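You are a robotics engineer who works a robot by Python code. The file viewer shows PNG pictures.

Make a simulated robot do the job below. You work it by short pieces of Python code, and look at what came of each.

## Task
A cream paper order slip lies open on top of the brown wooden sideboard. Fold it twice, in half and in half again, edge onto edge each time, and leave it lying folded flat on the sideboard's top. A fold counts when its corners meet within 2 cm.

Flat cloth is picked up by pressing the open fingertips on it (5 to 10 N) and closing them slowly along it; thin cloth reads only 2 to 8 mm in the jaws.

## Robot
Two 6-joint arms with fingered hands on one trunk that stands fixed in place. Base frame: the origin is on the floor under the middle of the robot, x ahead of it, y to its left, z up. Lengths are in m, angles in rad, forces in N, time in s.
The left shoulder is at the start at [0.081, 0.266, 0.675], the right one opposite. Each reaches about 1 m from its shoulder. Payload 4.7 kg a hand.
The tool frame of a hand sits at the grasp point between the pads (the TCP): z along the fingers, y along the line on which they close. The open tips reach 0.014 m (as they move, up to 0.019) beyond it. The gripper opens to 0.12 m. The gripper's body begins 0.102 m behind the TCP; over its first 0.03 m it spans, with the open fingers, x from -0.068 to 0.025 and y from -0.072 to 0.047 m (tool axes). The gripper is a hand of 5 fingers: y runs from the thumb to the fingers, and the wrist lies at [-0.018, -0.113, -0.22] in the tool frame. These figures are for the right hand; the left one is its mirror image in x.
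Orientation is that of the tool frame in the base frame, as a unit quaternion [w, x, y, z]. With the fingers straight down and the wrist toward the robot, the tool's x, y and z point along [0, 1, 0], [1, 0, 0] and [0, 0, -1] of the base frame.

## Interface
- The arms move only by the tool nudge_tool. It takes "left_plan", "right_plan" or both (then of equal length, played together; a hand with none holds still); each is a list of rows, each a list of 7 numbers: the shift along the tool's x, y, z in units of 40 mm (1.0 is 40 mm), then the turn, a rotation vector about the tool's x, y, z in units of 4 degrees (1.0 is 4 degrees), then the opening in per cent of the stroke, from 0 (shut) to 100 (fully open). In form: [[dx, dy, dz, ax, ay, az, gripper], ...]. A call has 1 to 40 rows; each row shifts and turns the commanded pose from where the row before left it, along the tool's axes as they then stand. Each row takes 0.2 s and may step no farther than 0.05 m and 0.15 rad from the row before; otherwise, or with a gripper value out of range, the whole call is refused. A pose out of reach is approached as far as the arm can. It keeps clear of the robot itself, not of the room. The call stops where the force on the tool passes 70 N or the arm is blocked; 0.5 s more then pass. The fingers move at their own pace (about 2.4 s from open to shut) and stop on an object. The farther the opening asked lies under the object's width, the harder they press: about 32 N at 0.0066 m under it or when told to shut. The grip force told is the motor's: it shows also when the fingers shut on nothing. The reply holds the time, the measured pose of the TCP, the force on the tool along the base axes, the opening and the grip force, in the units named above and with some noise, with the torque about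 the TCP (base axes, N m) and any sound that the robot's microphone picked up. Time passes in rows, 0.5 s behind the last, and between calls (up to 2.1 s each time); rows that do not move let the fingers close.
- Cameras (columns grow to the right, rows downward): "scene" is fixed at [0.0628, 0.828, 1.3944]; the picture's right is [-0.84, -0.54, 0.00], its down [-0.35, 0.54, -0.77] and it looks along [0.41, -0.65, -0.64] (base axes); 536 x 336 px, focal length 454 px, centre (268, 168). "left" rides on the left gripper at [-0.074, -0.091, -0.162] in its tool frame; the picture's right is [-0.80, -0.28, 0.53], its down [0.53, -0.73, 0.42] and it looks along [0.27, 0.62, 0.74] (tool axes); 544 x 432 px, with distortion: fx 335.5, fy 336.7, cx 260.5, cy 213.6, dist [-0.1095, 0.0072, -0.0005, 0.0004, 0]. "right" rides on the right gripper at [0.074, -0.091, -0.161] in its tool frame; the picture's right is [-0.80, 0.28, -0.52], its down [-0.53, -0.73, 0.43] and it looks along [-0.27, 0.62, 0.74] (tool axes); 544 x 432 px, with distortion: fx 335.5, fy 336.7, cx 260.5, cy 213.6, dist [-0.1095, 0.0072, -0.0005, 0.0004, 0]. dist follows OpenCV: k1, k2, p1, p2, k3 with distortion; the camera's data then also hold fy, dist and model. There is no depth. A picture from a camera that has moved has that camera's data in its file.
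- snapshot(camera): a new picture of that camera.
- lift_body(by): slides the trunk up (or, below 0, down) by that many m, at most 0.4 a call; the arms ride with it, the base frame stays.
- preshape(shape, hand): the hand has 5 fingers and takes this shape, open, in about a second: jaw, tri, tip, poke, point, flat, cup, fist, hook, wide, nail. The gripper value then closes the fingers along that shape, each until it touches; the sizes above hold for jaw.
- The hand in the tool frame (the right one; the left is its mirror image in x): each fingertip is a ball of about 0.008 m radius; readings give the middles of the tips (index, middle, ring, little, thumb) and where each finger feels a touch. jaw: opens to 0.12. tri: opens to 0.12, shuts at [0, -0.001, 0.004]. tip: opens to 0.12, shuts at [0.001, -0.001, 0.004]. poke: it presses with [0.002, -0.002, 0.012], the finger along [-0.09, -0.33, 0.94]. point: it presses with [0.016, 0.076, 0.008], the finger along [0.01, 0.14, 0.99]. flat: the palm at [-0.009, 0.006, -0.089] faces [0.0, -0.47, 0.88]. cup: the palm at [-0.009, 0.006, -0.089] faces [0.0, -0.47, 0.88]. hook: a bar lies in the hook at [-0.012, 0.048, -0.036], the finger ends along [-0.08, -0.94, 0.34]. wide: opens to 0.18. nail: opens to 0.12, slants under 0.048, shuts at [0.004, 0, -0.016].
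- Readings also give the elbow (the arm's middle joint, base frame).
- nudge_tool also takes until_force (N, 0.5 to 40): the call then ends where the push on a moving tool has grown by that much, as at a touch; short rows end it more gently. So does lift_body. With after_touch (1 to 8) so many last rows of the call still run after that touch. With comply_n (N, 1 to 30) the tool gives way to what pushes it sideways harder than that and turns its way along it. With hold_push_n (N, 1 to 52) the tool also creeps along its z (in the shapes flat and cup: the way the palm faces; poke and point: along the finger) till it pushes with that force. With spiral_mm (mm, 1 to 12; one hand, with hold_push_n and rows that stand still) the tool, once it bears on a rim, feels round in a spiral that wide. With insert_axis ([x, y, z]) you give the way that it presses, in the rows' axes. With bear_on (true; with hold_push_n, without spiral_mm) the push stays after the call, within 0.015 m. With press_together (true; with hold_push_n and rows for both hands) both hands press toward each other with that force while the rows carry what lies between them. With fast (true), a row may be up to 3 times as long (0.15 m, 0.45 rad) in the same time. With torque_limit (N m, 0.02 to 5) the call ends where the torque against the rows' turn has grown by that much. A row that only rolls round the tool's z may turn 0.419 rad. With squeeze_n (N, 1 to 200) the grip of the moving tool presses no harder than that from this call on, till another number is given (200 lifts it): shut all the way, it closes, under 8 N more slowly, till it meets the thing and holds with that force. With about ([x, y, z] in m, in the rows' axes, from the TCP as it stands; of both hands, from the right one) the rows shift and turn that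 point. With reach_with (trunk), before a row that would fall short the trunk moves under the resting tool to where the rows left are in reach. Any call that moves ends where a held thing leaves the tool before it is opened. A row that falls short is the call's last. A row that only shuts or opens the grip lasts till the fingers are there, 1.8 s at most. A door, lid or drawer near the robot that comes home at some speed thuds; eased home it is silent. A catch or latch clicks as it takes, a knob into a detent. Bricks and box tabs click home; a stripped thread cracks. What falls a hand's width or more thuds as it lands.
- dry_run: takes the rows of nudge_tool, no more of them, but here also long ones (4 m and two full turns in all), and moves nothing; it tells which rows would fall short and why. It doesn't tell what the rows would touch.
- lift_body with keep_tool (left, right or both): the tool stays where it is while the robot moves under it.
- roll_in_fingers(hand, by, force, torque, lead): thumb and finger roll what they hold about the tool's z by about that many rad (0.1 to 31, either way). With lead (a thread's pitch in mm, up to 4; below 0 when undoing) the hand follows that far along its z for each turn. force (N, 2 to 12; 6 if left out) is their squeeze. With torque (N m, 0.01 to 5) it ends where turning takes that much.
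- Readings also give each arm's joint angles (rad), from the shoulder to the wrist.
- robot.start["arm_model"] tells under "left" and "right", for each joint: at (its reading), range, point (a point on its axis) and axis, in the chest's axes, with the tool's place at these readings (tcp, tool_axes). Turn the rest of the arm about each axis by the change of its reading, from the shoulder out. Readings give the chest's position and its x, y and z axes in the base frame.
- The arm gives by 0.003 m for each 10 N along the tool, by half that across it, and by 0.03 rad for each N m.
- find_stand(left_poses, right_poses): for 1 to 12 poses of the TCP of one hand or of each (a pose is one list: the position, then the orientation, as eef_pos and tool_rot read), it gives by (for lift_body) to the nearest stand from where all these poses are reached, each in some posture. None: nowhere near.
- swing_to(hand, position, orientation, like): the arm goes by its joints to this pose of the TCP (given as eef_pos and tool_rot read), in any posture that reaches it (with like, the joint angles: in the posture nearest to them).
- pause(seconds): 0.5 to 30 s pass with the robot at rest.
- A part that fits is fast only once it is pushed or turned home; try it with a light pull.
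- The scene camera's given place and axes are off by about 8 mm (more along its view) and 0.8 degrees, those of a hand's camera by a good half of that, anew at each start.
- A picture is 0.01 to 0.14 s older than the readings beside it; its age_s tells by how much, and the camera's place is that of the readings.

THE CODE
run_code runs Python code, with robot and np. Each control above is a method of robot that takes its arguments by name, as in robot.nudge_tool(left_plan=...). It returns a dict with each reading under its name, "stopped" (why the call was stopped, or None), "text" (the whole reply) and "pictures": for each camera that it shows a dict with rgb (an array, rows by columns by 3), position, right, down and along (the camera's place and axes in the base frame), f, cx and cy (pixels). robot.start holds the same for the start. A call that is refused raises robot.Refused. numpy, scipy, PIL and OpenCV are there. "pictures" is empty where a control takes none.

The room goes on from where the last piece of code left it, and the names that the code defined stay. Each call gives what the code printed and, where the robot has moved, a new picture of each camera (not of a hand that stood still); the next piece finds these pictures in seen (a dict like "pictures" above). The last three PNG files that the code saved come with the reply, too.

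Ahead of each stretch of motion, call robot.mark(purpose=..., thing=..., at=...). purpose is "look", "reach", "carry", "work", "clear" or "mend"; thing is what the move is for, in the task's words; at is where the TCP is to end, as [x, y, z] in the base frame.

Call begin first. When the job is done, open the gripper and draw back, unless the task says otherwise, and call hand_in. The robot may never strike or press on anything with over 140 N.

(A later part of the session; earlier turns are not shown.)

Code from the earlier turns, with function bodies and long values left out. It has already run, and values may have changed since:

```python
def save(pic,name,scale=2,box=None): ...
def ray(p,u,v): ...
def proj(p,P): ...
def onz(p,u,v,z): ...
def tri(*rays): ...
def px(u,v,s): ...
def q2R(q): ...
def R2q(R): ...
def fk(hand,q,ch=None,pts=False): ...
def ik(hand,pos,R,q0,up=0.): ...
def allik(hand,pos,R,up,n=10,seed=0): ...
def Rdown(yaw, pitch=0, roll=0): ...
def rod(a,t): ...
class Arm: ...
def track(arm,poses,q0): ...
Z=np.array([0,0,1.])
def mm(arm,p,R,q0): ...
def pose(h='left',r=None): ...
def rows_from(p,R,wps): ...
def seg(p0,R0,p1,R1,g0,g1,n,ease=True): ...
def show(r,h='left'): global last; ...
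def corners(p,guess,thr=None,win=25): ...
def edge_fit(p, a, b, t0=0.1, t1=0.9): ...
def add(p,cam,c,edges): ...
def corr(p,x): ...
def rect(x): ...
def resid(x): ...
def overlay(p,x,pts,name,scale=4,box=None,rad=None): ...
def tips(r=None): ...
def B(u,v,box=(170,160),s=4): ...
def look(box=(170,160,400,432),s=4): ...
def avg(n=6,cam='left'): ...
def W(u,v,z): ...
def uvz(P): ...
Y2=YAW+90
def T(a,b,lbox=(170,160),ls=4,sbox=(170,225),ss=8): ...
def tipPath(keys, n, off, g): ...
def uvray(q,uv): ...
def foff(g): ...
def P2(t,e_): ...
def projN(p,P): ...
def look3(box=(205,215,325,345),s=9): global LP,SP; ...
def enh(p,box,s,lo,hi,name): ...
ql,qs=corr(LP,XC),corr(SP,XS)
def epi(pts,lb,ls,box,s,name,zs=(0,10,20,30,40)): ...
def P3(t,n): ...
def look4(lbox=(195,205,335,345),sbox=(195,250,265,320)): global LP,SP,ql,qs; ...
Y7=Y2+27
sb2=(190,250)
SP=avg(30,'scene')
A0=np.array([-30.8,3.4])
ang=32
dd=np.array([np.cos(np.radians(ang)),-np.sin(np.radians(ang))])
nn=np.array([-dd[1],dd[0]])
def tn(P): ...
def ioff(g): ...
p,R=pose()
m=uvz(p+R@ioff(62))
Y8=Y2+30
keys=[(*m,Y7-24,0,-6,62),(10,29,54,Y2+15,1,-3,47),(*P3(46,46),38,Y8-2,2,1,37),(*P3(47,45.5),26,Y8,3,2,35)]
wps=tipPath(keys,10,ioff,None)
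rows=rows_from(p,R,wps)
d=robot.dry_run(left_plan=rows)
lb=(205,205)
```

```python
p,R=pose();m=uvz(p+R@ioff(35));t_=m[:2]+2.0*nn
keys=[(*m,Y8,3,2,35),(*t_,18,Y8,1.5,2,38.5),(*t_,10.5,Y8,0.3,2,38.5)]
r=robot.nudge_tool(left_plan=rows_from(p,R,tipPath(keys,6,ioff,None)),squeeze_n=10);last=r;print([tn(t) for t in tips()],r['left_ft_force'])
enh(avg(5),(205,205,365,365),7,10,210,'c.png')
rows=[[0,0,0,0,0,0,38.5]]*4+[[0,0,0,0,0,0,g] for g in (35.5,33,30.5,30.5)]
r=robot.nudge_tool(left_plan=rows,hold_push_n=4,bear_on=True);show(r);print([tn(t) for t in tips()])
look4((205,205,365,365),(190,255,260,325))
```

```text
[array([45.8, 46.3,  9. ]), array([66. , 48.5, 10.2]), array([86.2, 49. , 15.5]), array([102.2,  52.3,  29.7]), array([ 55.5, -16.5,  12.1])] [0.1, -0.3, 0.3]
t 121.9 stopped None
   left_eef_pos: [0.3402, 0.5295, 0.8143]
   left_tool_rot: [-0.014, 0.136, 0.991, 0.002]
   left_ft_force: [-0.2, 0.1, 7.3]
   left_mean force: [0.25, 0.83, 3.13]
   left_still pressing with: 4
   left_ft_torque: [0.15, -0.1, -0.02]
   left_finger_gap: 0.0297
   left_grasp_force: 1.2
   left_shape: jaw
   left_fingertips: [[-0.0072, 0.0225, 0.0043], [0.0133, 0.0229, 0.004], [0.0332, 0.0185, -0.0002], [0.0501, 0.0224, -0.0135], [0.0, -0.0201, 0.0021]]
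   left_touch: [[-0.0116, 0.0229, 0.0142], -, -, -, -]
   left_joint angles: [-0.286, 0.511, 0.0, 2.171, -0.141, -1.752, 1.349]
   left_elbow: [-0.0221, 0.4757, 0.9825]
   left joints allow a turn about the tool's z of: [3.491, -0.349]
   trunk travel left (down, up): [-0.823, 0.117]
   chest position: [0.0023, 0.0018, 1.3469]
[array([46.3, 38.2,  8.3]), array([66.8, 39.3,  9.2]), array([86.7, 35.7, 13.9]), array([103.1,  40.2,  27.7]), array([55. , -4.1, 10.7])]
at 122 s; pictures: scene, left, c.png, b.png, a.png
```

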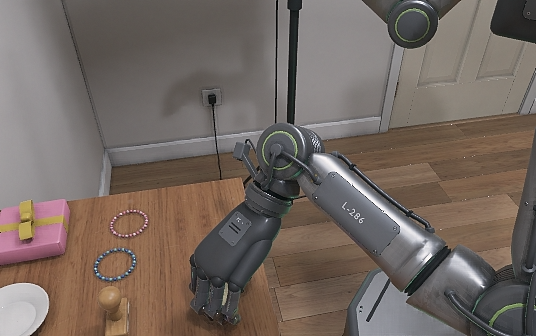

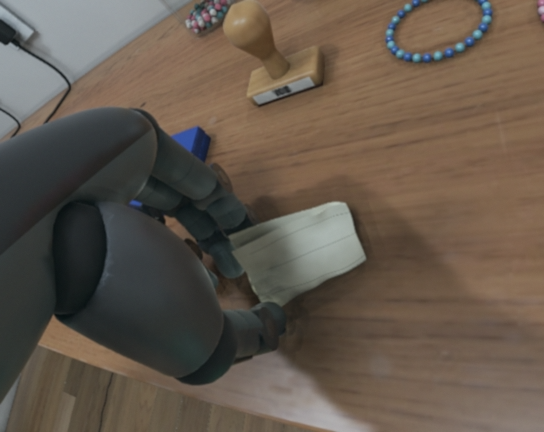

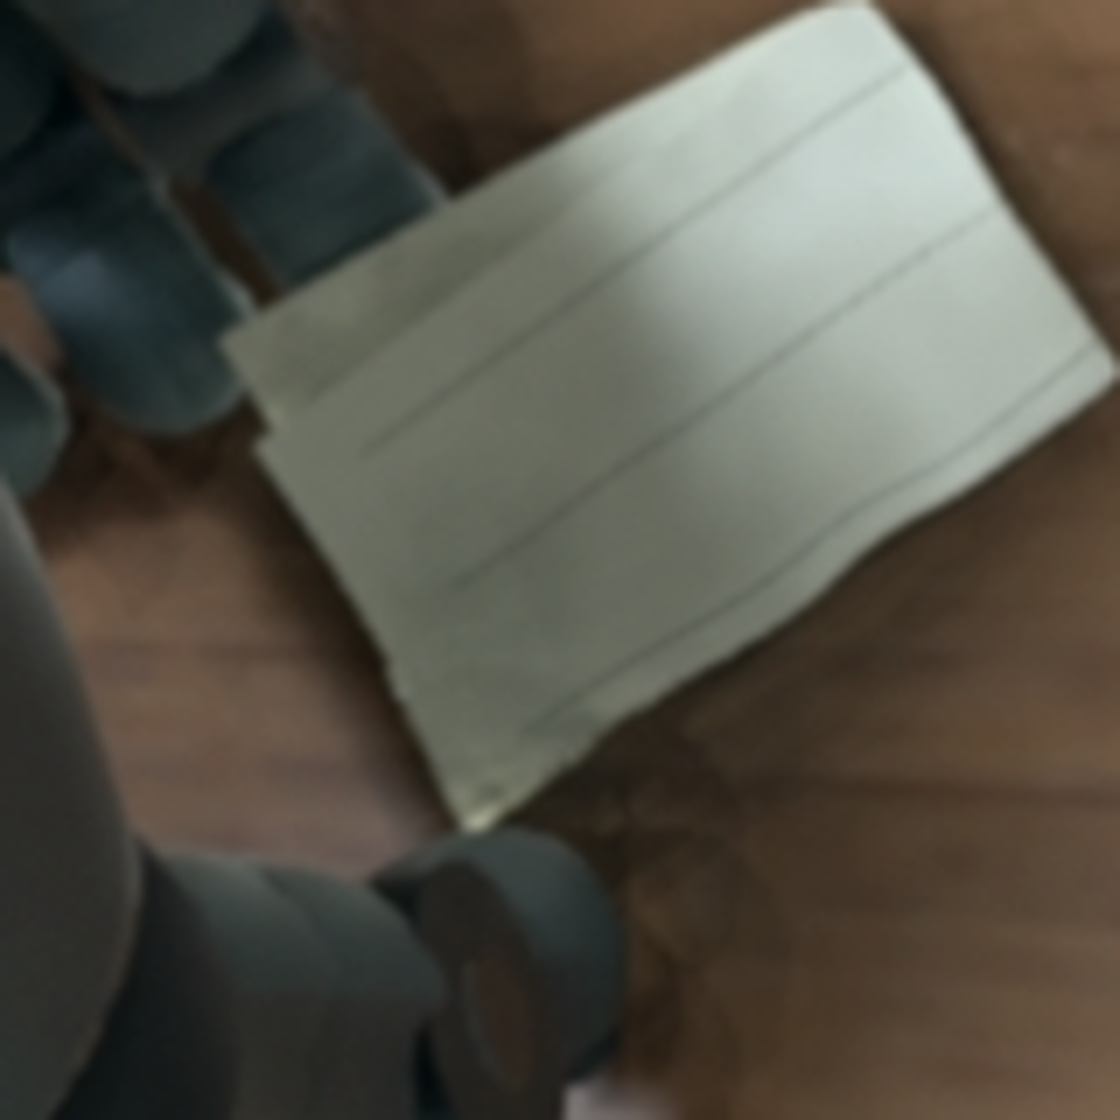

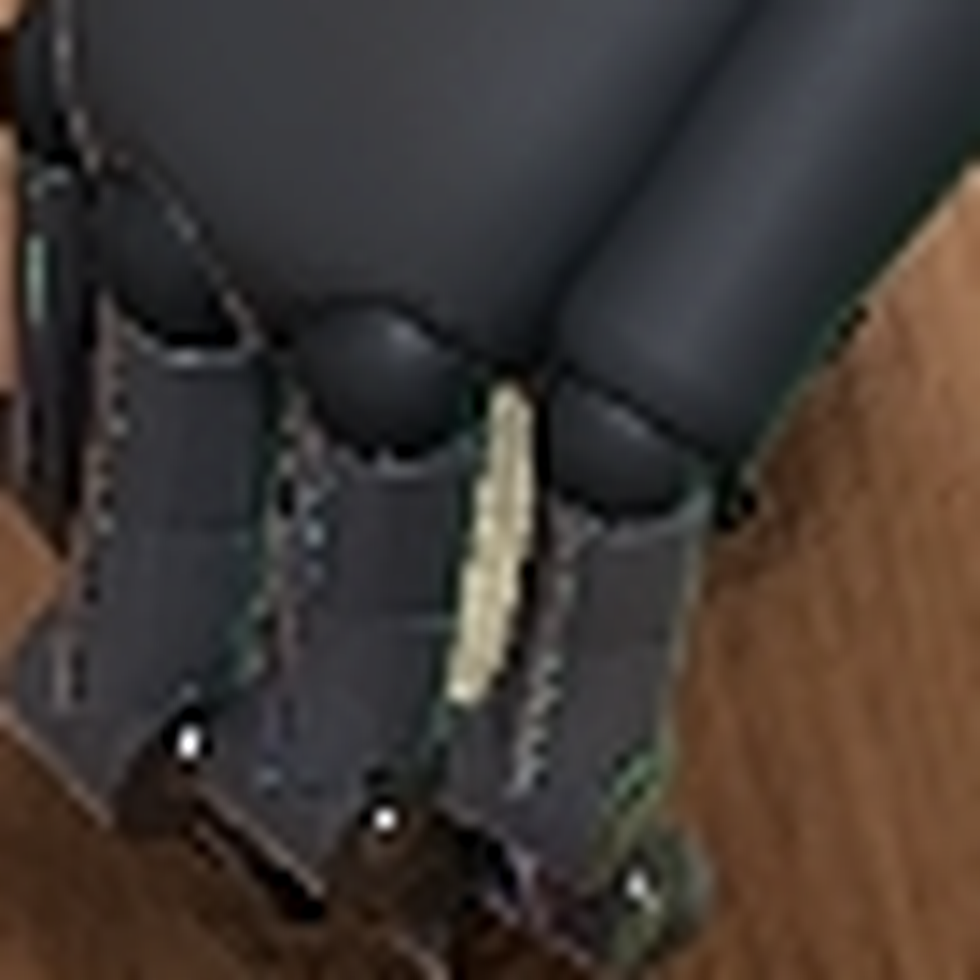

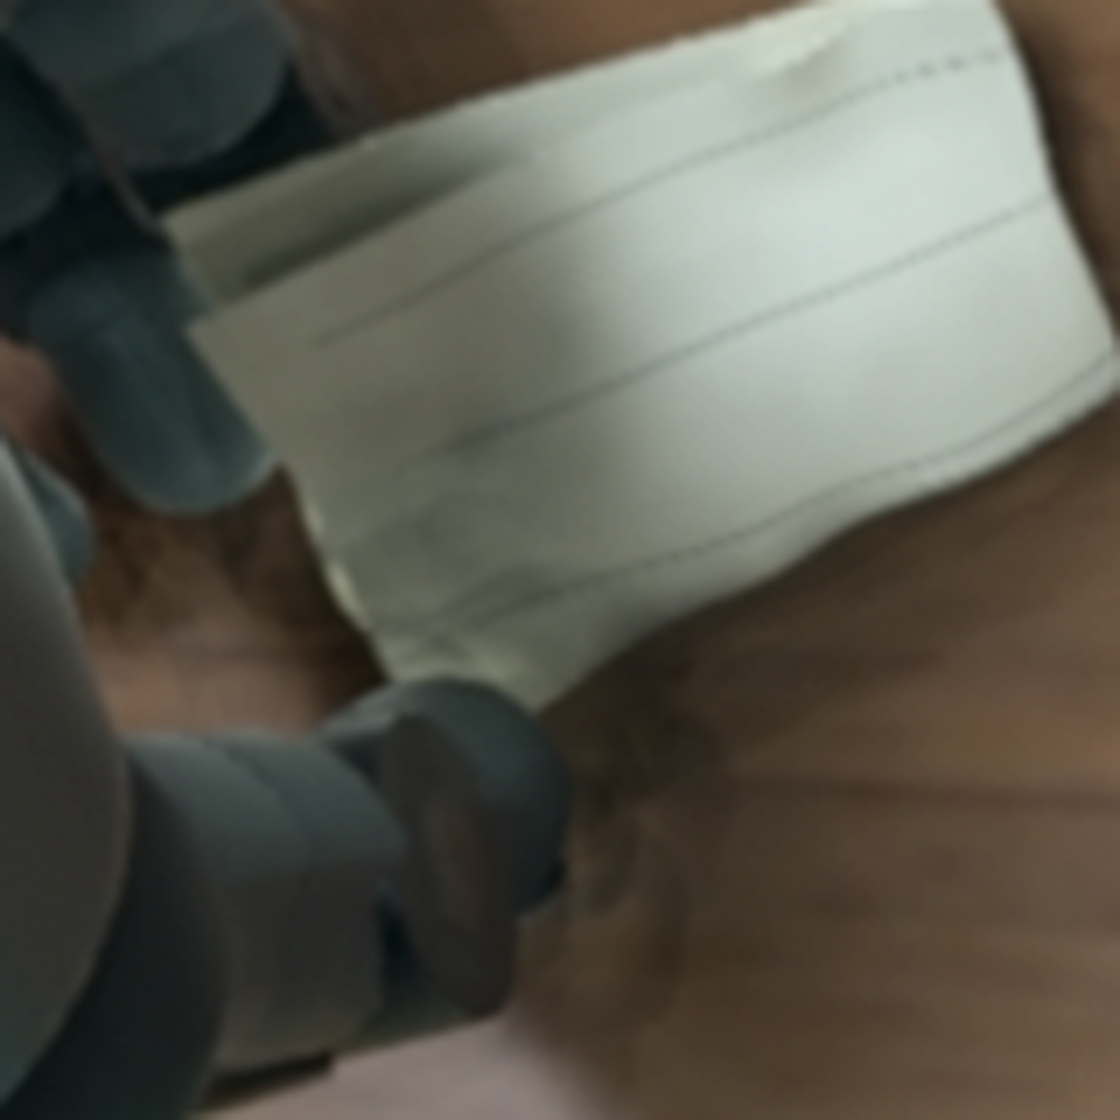

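```python
p,R=pose();m=uvz(p)
keys=[(*m,Y8,0.3,2,30.5),(m[0],m[1],m[2]+4.5,Y8,0.3,2,31),(m[0],m[1],m[2]+6,Y8,0.3,2,43),(m[0],m[1],m[2]+11,Y8,0,1,54),(m[0]-8,m[1]-2,m[2]+36,Y8-6,0,-2,58),(m[0]-26,m[1]-6,m[2]+58,Y8-20,0,-5,58)]
wps=tipPath(keys,13,np.zeros(3),None);rows=rows_from(p,R,wps);print(robot.dry_run(left_plan=rows)['text'][:60])
robot.mark(purpose='mend',thing='order slip, draw the finger out of the fold',at=wps[-1][0].tolist())
r=robot.nudge_tool(left_plan=rows);show(r);print([tn(t) for t in tips()])
look4((205,215,345,355),(185,255,255,325))
```

```text
every row is in reach
left fingertips at the last pose, as n
t 125.7 stopped None
   left_eef_pos: [0.3533, 0.5048, 0.8708]
   left_tool_rot: [0.037, 0.303, 0.952, -0.016]
   left_ft_force: [-0.8, 0.2, -0.5]
   left_ft_torque: [-0.01, 0.01, 0.03]
   left_finger_gap: 0.0677
   left_grasp_force: 0.0
   left_shape: jaw
   left_fingertips: [[-0.0076, 0.0428, 0.0048], [0.0128, 0.0437, 0.0051], [0.0329, 0.0436, -0.0002], [0.0513, 0.0454, -0.014], [-0.0006, -0.0436, 0.0031]]
   left_joint angles: [-0.367, 0.686, 0.0, 2.347, 0.082, -1.578, 1.274]
   left_elbow: [-0.0498, 0.5315, 1.0335]
   left joints allow a turn about the tool's z of: [3.316, -0.524]
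   trunk travel left (down, up): [-0.823, 0.117]
   chest position: [0.0023, 0.0018, 1.3462]
[array([12.4, 31.7, 64.8]), array([31. , 40.1, 62.8]), array([50. , 47.7, 66.5]), array([67.3, 56.7, 78.8]), array([ 51.2, -45.8,  66.6])]
at 126 s; pictures: scene, left, b.png, a.png
```

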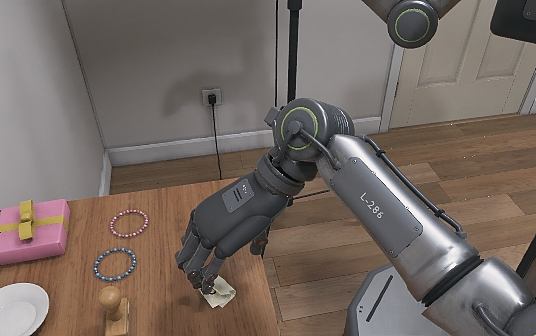

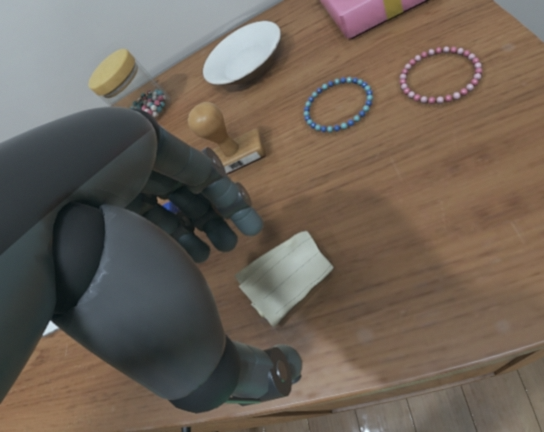

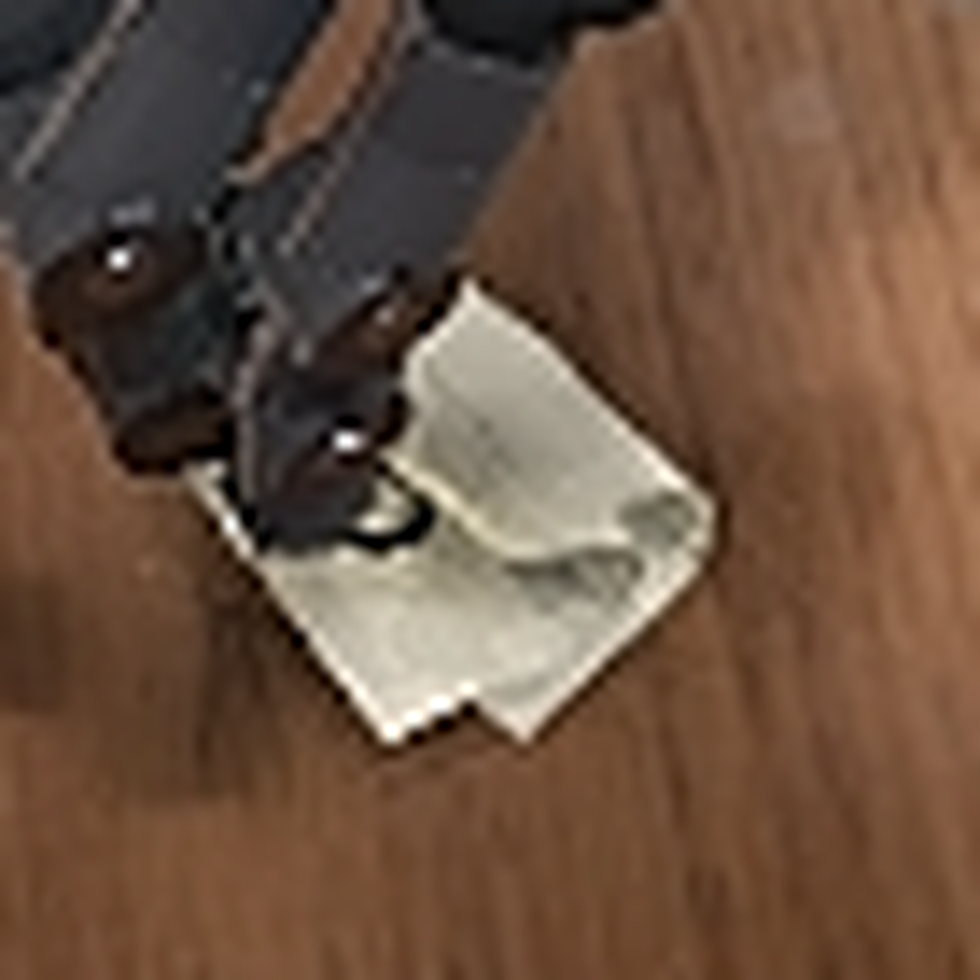

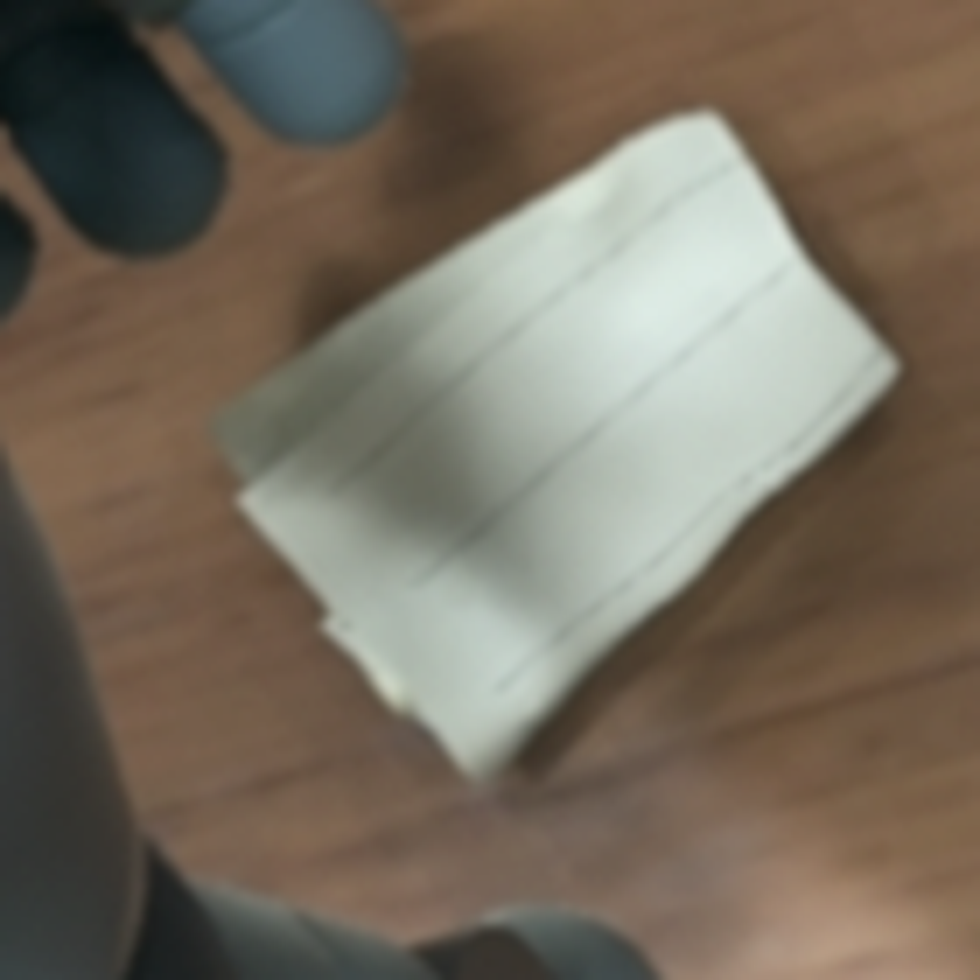

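```python
lb=(205,215);sb2=(185,255);SP=avg(24,'scene')
print('apex far',T((485,785),(715,520),lb,7,sb2,14));print('outer low',T((322,628),(527,745),lb,7,sb2,14))
print('apex -u',[uvz(onz(ql,*B(903,368,lb,7),0.8015+z/1000)).round(1) for z in (1,4)])
for nme,pt,zs in (('inner low',(390,747),(1,5,9)),('outer low',(527,745),(1,5,9)),('apex far',(715,520),(1,5,9))):
    print(nme,[uvz(onz(qs,*B(*pt,sb2,14),0.8015+z/1000)).round(1) for z in zs])
epi([(903,368),(485,785),(712,110),(237,498),(210,425),(322,628)],lb,7,(195,268,245,316),21,'b.png',zs=(0,10,20,30,40))
enh(SP,(195,268,245,316),21,110,220,'a.png')
```

```text
apex far (array([ 15.9, -26.3,   4.8]), np.float64(0.5))
outer low (array([35.4, -2.4, -1.5]), np.float64(0.6))
apex -u [array([-36.1,   5.2,   1. ]), array([-36.6,   3.9,   4. ])]
inner low [array([34.5, 11.4,  1. ]), array([37.2, 11.4,  5. ]), array([39.9, 11.3,  9. ])]
outer low [array([37.4, -3. ,  1. ]), array([40. , -2.9,  5. ]), array([42.7, -2.9,  9. ])]
apex far [array([ 13.4, -26.9,   1. ]), array([ 16.3, -26.7,   5. ]), array([ 19.1, -26.5,   9. ])]
at 126 s; pictures: b.png, a.png
```

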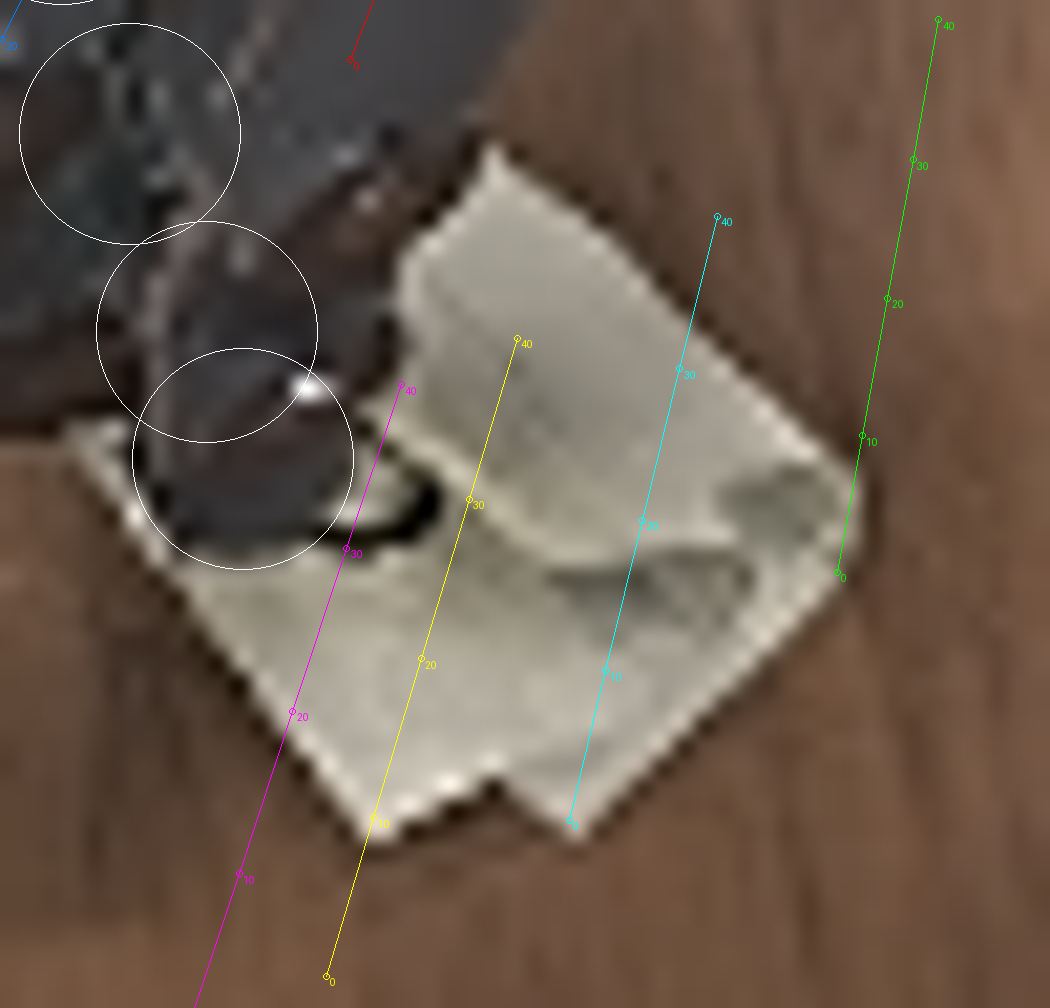

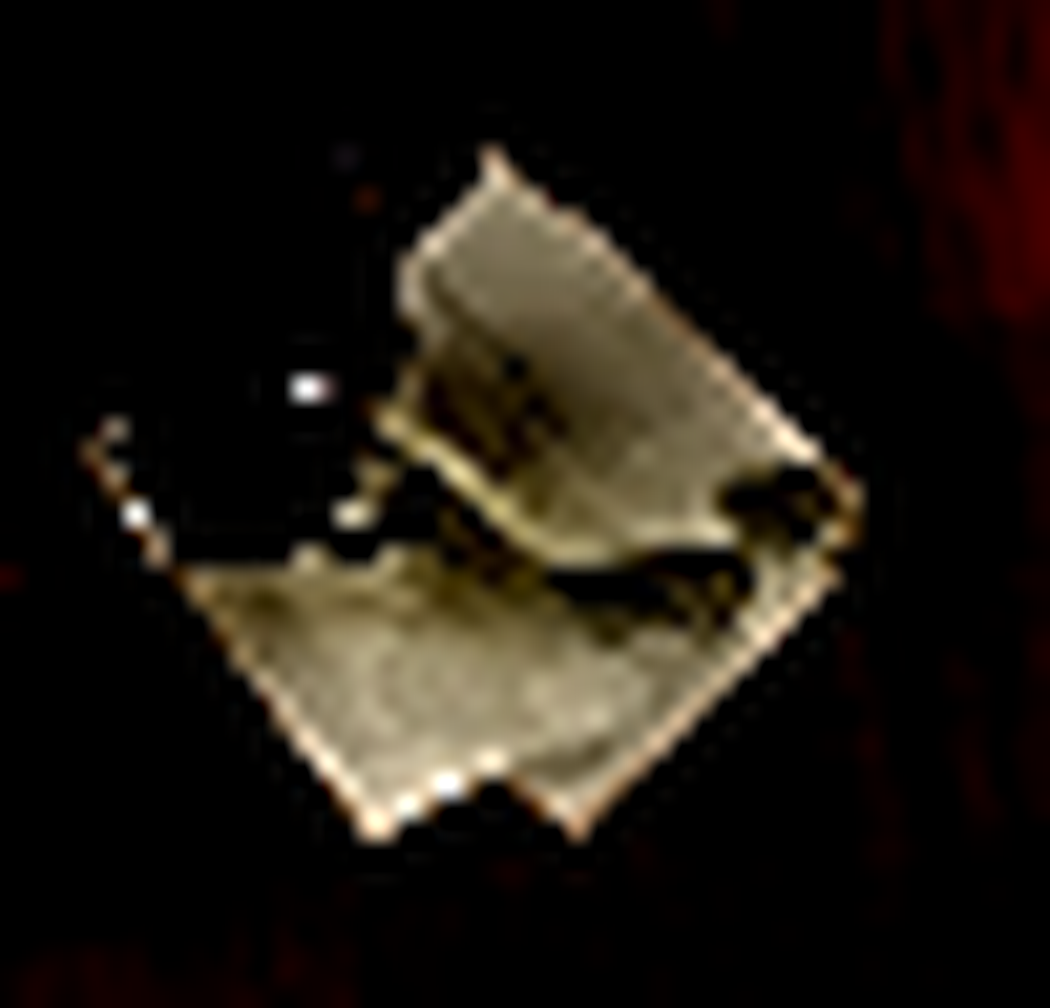

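```python
A0=np.array([-35.8,5.4]);ang=31.2;dd=np.array([np.cos(np.radians(ang)),-np.sin(np.radians(ang))]);nn=np.array([-dd[1],dd[0]])
p,R=pose();m=uvz(p+R@foff(58));Y9=Y2+30
keys=[(*m,Y8-20,0,-5,58),(*P3(46,20),56,Y9-10,1,-3,42),(*P3(52,9),42,Y9-2,2,-1,29),(*P3(52,8),26,Y9,3,0,25),(*P3(52,8),14,Y9,4,0,25)]
wps=tipPath(keys,13,foff,None);rows=rows_from(p,R,wps)
d=robot.dry_run(left_plan=rows);print(d['text'][:100])
if d['text'].startswith('every'):
    robot.mark(purpose='work',thing='order slip, crease the far end of the second fold',at=(wps[-1][0]-Z*0.005).tolist())
    r=robot.nudge_tool(left_plan=rows);show(r);print([tn(t) for t in tips()])
    look4((195,195,345,345),(190,255,260,325))
```

```text
every row is in reach
left fingertips at the last pose, as now bent (base frame): [[0.372, 0.535, 0.
t 128.7 stopped None
   left_eef_pos: [0.3541, 0.4965, 0.8218]
   left_tool_rot: [-0.002, 0.136, 0.99, -0.033]
   left_ft_force: [0.7, 0.0, -0.3]
   left_ft_torque: [0.02, 0.01, 0.0]
   left_finger_gap: 0.0316
   left_grasp_force: 0.0
   left_shape: jaw
   left_fingertips: [[-0.0072, 0.0236, 0.0048], [0.0132, 0.0226, 0.0043], [0.0331, 0.0243, -0.0001], [0.0498, 0.0272, -0.0149], [-0.0003, -0.0247, 0.0033]]
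   left_joint angles: [-0.248, 0.473, 0.0, 2.208, -0.105, -1.812, 1.346]
   left_elbow: [-0.007, 0.4595, 0.9734]
   left joints allow a turn about the tool's z of: [3.491, -0.175]
   trunk travel left (down, up): [-0.823, 0.117]
   chest position: [0.0043, 0.0022, 1.3469]
[array([30.4, 10.6, 14. ]), array([50.8, 10.1, 14.5]), array([70.7, 12.6, 18.6]), array([87.3, 16.8, 33.1]), array([ 38.4, -37.3,  18.6])]
at 129 s; pictures: scene, left, b.png, a.png
```

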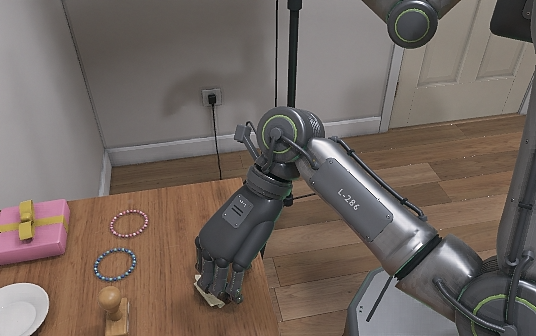

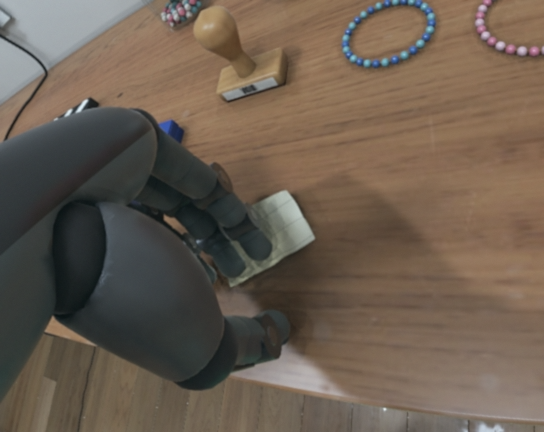

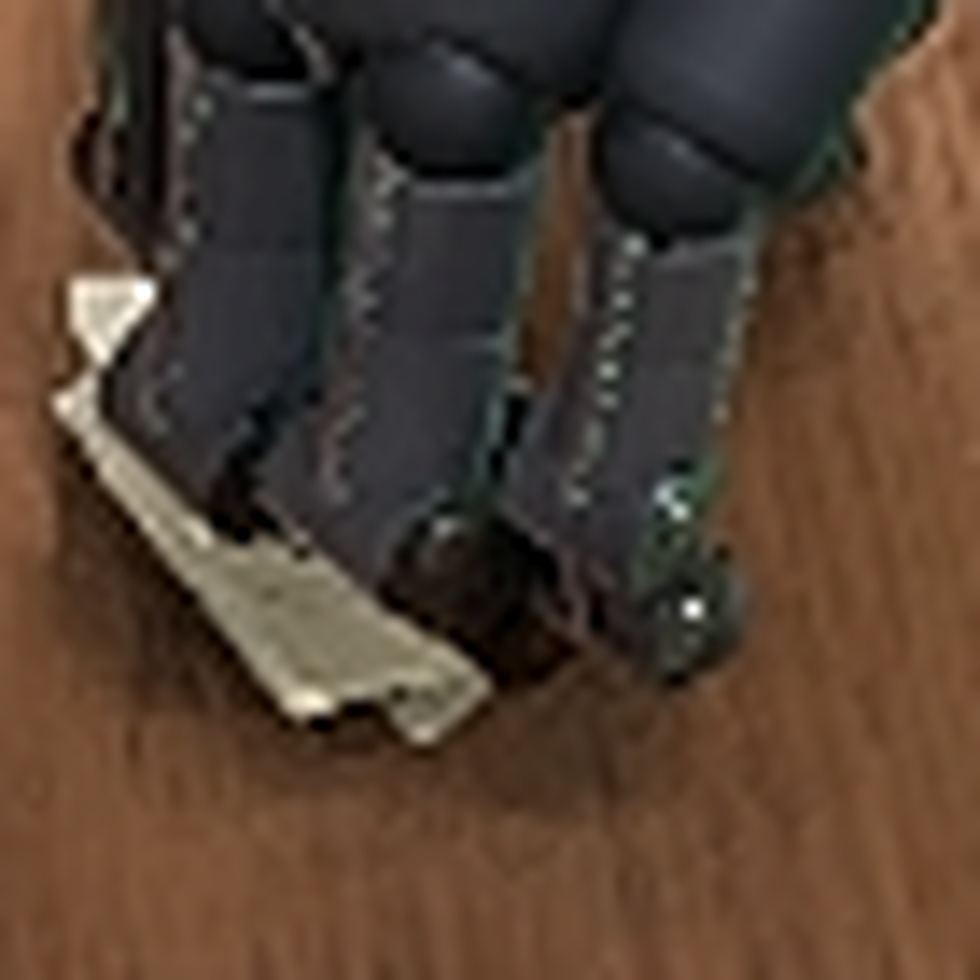

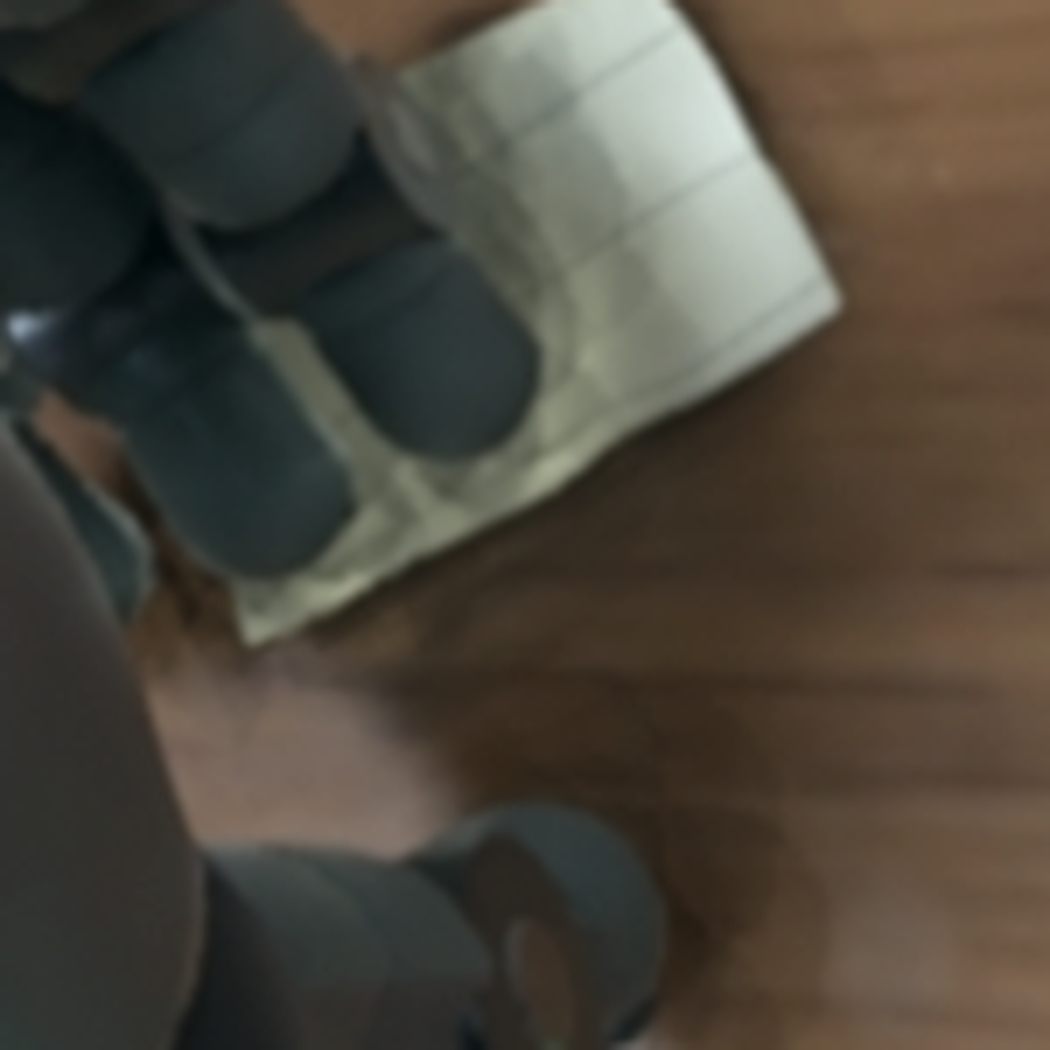

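```python
rows=[[0,0,0.04,0,-0.15,0,25]]*2+[[0,0,0,0,0,0,25]]*16
r=robot.nudge_tool(left_plan=rows,hold_push_n=26);show(r);print([tn(t) for t in tips()])
enh(avg(4),(195,195,345,345),7,10,210,'c.png')
p,R=pose();m=uvz(p)
keys=[(*m,Y9,4,-1,25),(m[0],m[1],m[2]+18,Y9,4,-1,25),(*(m[:2]+2*nn),m[2]+37,Y9,3,-1,25)]
r=robot.nudge_tool(left_plan=rows_from(p,R,tipPath(keys,5,np.zeros(3),None)));show(r);print([tn(t) for t in tips()])
look4((205,195,355,345),(185,255,255,325))
```

```text
t 132.8 stopped None
   left_eef_pos: [0.3527, 0.4964, 0.8161]
   left_tool_rot: [0.011, 0.134, 0.991, -0.023]
   left_ft_force: [-2.9, 1.9, 26.4]
   left_mean force: [-3.13, 2.32, 25.49]
   left_ft_torque: [0.59, -0.08, 0.12]
   left_finger_gap: 0.0321
   left_grasp_force: 0.1
   left_shape: jaw
   left_fingertips: [[-0.007, 0.0225, 0.0042], [0.0132, 0.0236, 0.0041], [0.0331, 0.0243, -0.0001], [0.0498, 0.0272, -0.0149], [-0.0003, -0.0247, 0.0033]]
   left_joint angles: [-0.262, 0.45, 0.0, 2.192, -0.14, -1.761, 1.351]
   left_elbow: [-0.0115, 0.4506, 0.9676]
   left joints allow a turn about the tool's z of: [3.491, -0.349]
   trunk travel left (down, up): [-0.823, 0.117]
   chest position: [0.0018, -0.0009, 1.3461]
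[array([31.9,  9.3,  9.6]), array([52.1, 10.7,  9.1]), array([72.1, 12. , 12.7]), array([89.1, 15.8, 26.9]), array([ 39.6, -37.7,  12.4])]
t 134.3 stopped None
   left_eef_pos: [0.3546, 0.4979, 0.8423]
   left_tool_rot: [0.001, 0.137, 0.99, -0.04]
   left_ft_force: [-0.2, -0.4, 0.0]
   left_ft_torque: [0.02, 0.0, 0.01]
   left_finger_gap: 0.0319
   left_grasp_force: 0.1
   left_shape: jaw
   left_fingertips: [[-0.0069, 0.0241, 0.005], [0.0133, 0.0245, 0.0049], [0.0331, 0.0243, -0.0001], [0.0498, 0.0272, -0.0149], [-0.0003, -0.0247, 0.0033]]
   left_joint angles: [-0.237, 0.525, 0.0, 2.255, -0.04, -1.866, 1.381]
   left_elbow: [-0.0007, 0.4794, 0.9826]
   left joints allow a turn about the tool's z of: [3.491, -0.175]
   trunk travel left (down, up): [-0.823, 0.117]
   chest position: [0.0035, 0.0022, 1.3469]
[array([30.4, 12.5, 34. ]), array([50.6, 13.4, 33.8]), array([70.5, 14.1, 38.6]), array([87.2, 18.5, 52.9]), array([ 38.3, -35.9,  39.5])]
at 134 s; pictures: scene, left, c.png, b.png, a.png
```

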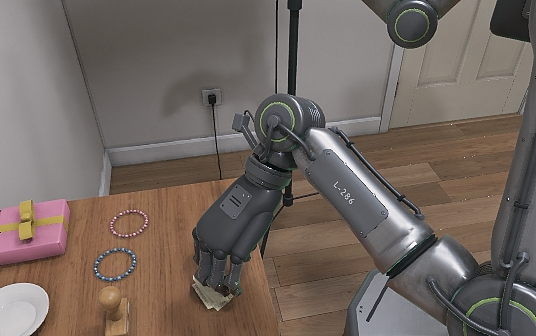

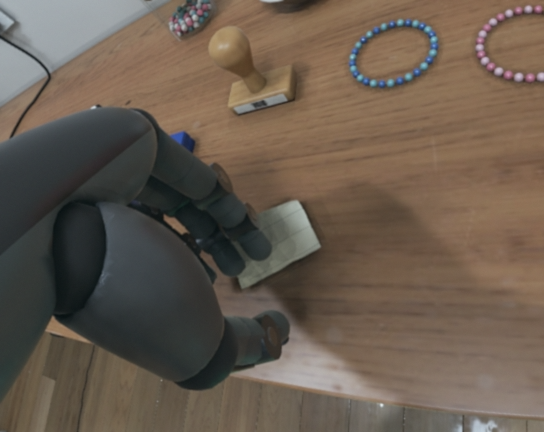

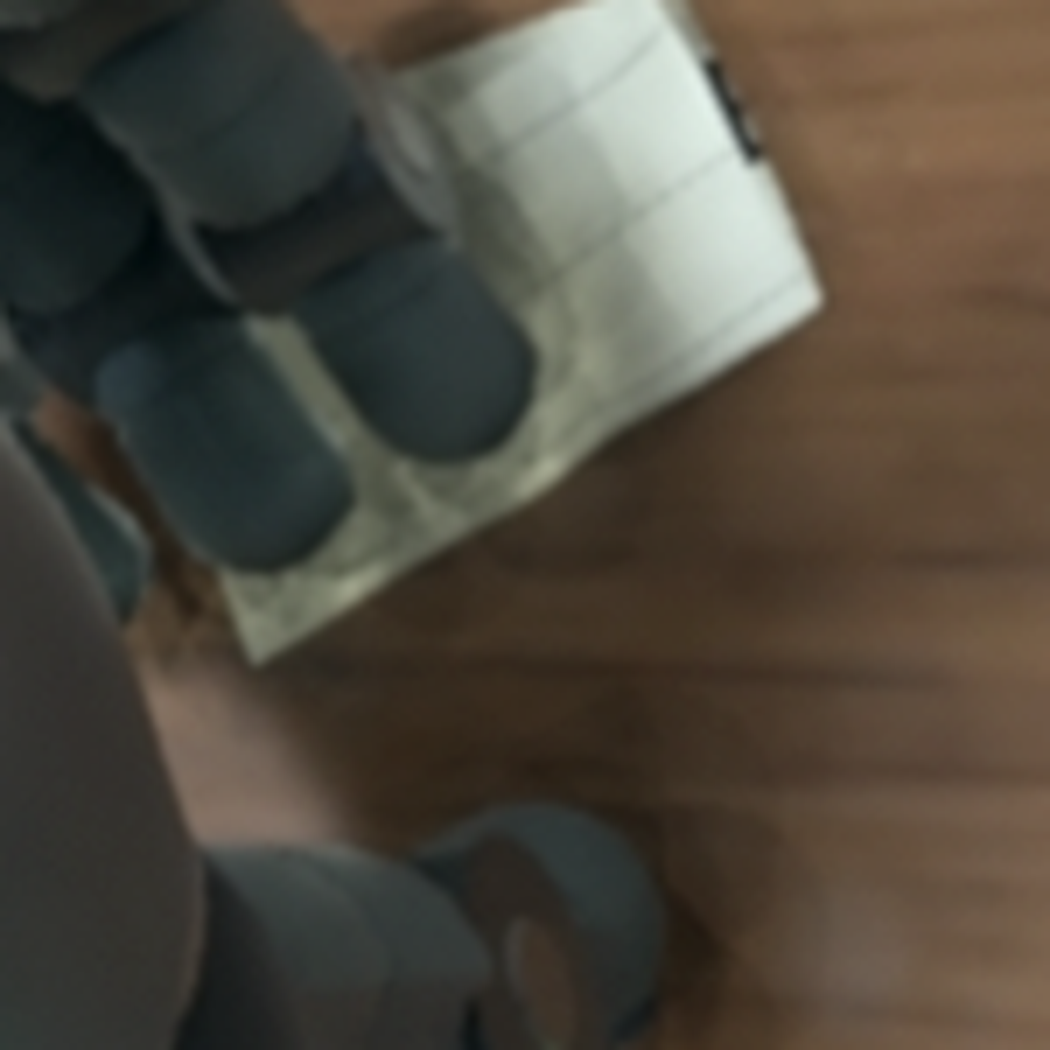

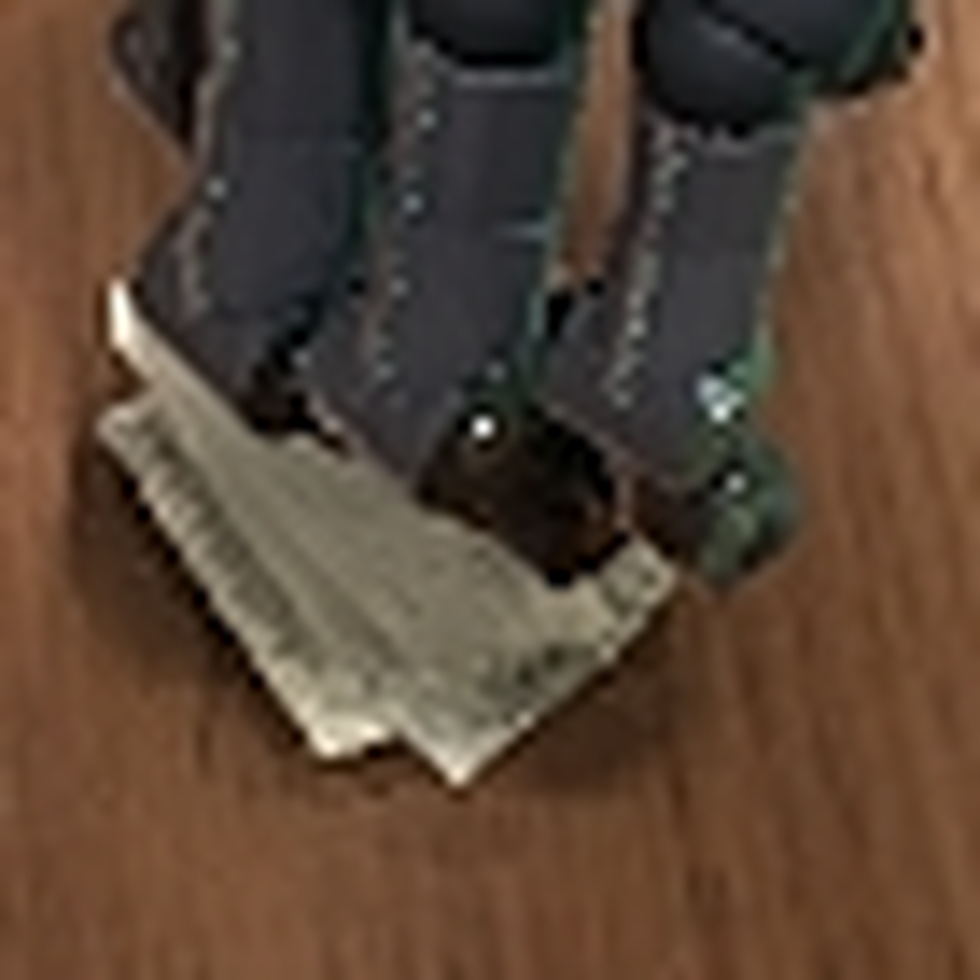

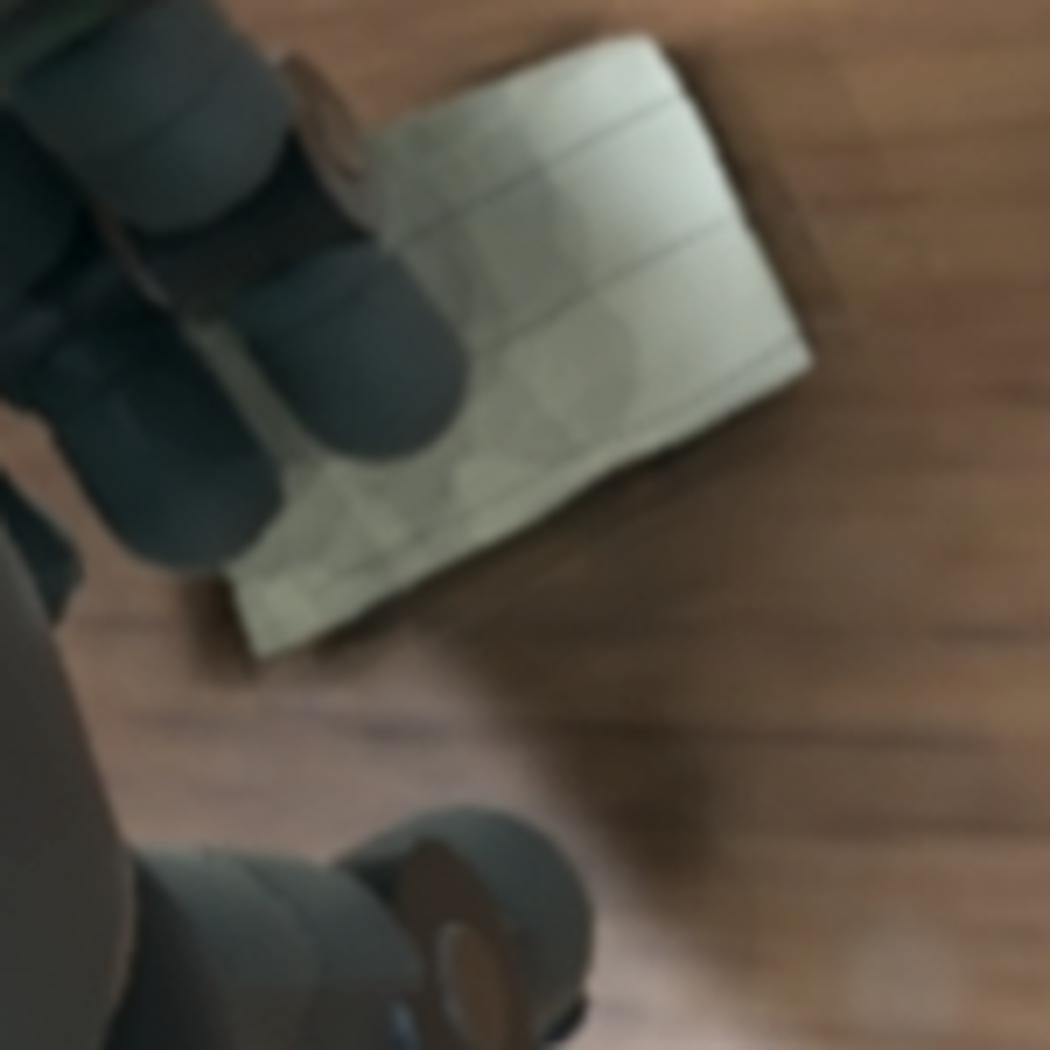

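```python
lb=(205,195);sb2=(185,255)
a1=uvz(onz(ql,*B(813,362,lb,7),0.8035));a2=uvz(onz(ql,*B(260,660,lb,7),0.805));print(a1,a2,T((260,660),(678,575),lb,7,sb2,14),T((648,33),(115,283),lb,7,sb2,14))
for nme,pt,zs in (('inner low',(328,757),(1,5,9)),('outer low',(458,787),(1,5,9)),('low -u',(98,430),(1,5))):
    print(nme,[tn(onz(qs,*B(*pt,sb2,14),0.8015+z/1000)) for z in zs])
print('apex cam',tn(a1),tn(a2),'idx cam',tn(onz(ql,*B(372,375,lb,7),0.8015+.034)))
```

```text
[-31.9075   8.5836   2.    ] [ 23.324  -21.1463   3.5   ] (array([ 22.4, -21.6,   5. ]), np.float64(0.2)) (array([-19.6,  35.3,  18.2]), np.float64(0.7))
inner low [array([53.5, 47.2,  1. ]), array([55.8, 48.5,  5. ]), array([58.2, 49.8,  9. ])]
outer low [array([65.9, 39.3,  1. ]), array([68.2, 40.7,  5. ]), array([70.4, 42. ,  9. ])]
low -u [array([ 2.3, 40.6,  1. ]), array([ 5., 42.,  5.])]
apex cam [1.7 4.7 2. ] [64.3  7.9  3.5] idx cam [30.5 10.4 34. ]
at 134 s; pictures: none, as the robot has not moved
```

```python
A0=np.array([-31.9,8.6]);ang=28.7;dd=np.array([np.cos(np.radians(ang)),-np.sin(np.radians(ang))]);nn=np.array([-dd[1],dd[0]])
p,R=pose();m=uvz(p+R@foff(25));Y10=Y2+26.5;print(tn(m))
keys=[(*m,Y9,3,-1,25),(*P3(37,15),35,Y10+1,3,-3,25),(*P3(30,24),28,Y10,4,-4,25),(*P3(30,30),19,Y10,5,-5,25),(*P3(30,32.5),12,Y10,6,-5.5,25)]
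wps=tipPath(keys,10,foff,None);rows=rows_from(p,R,wps)
robot.mark(purpose='work',thing='order slip, press the folded edges flat',at=(wps[-1][0]-Z*0.003).tolist())
r=robot.nudge_tool(left_plan=rows);show(r);print([tn(t) for t in tips()])
look4((195,205,345,355),(180,255,250,325))
```

```text
[49.4  5.  34.5]
t 136.6 stopped None
   left_eef_pos: [0.3789, 0.5186, 0.8201]
   left_tool_rot: [0.041, 0.163, 0.984, -0.058]
   left_ft_force: [-0.1, 0.3, 0.5]
   left_ft_torque: [0.04, 0.0, 0.0]
   left_finger_gap: 0.0319
   left_grasp_force: 0.0
   left_shape: jaw
   left_fingertips: [[-0.0069, 0.0241, 0.005], [0.0133, 0.0245, 0.0049], [0.0331, 0.0243, -0.0001], [0.0498, 0.0272, -0.0149], [-0.0003, -0.0247, 0.0033]]
   left_joint angles: [-0.258, 0.599, 0.0, 2.152, 0.066, -1.651, 1.438]
   left_elbow: [-0.0076, 0.5071, 1.0001]
   left joints allow a turn about the tool's z of: [3.665, -0.349]
   trunk travel left (down, up): [-0.823, 0.117]
   chest position: [0.0035, 0.0023, 1.3469]
[array([10. , 32.8, 11.9]), array([30.1, 33.8, 10. ]), array([50.3, 34.7, 13. ]), array([68.2, 39.6, 25.6]), array([ 18.7, -15.4,  17.9])]
at 137 s; pictures: scene, left, b.png, a.png
```

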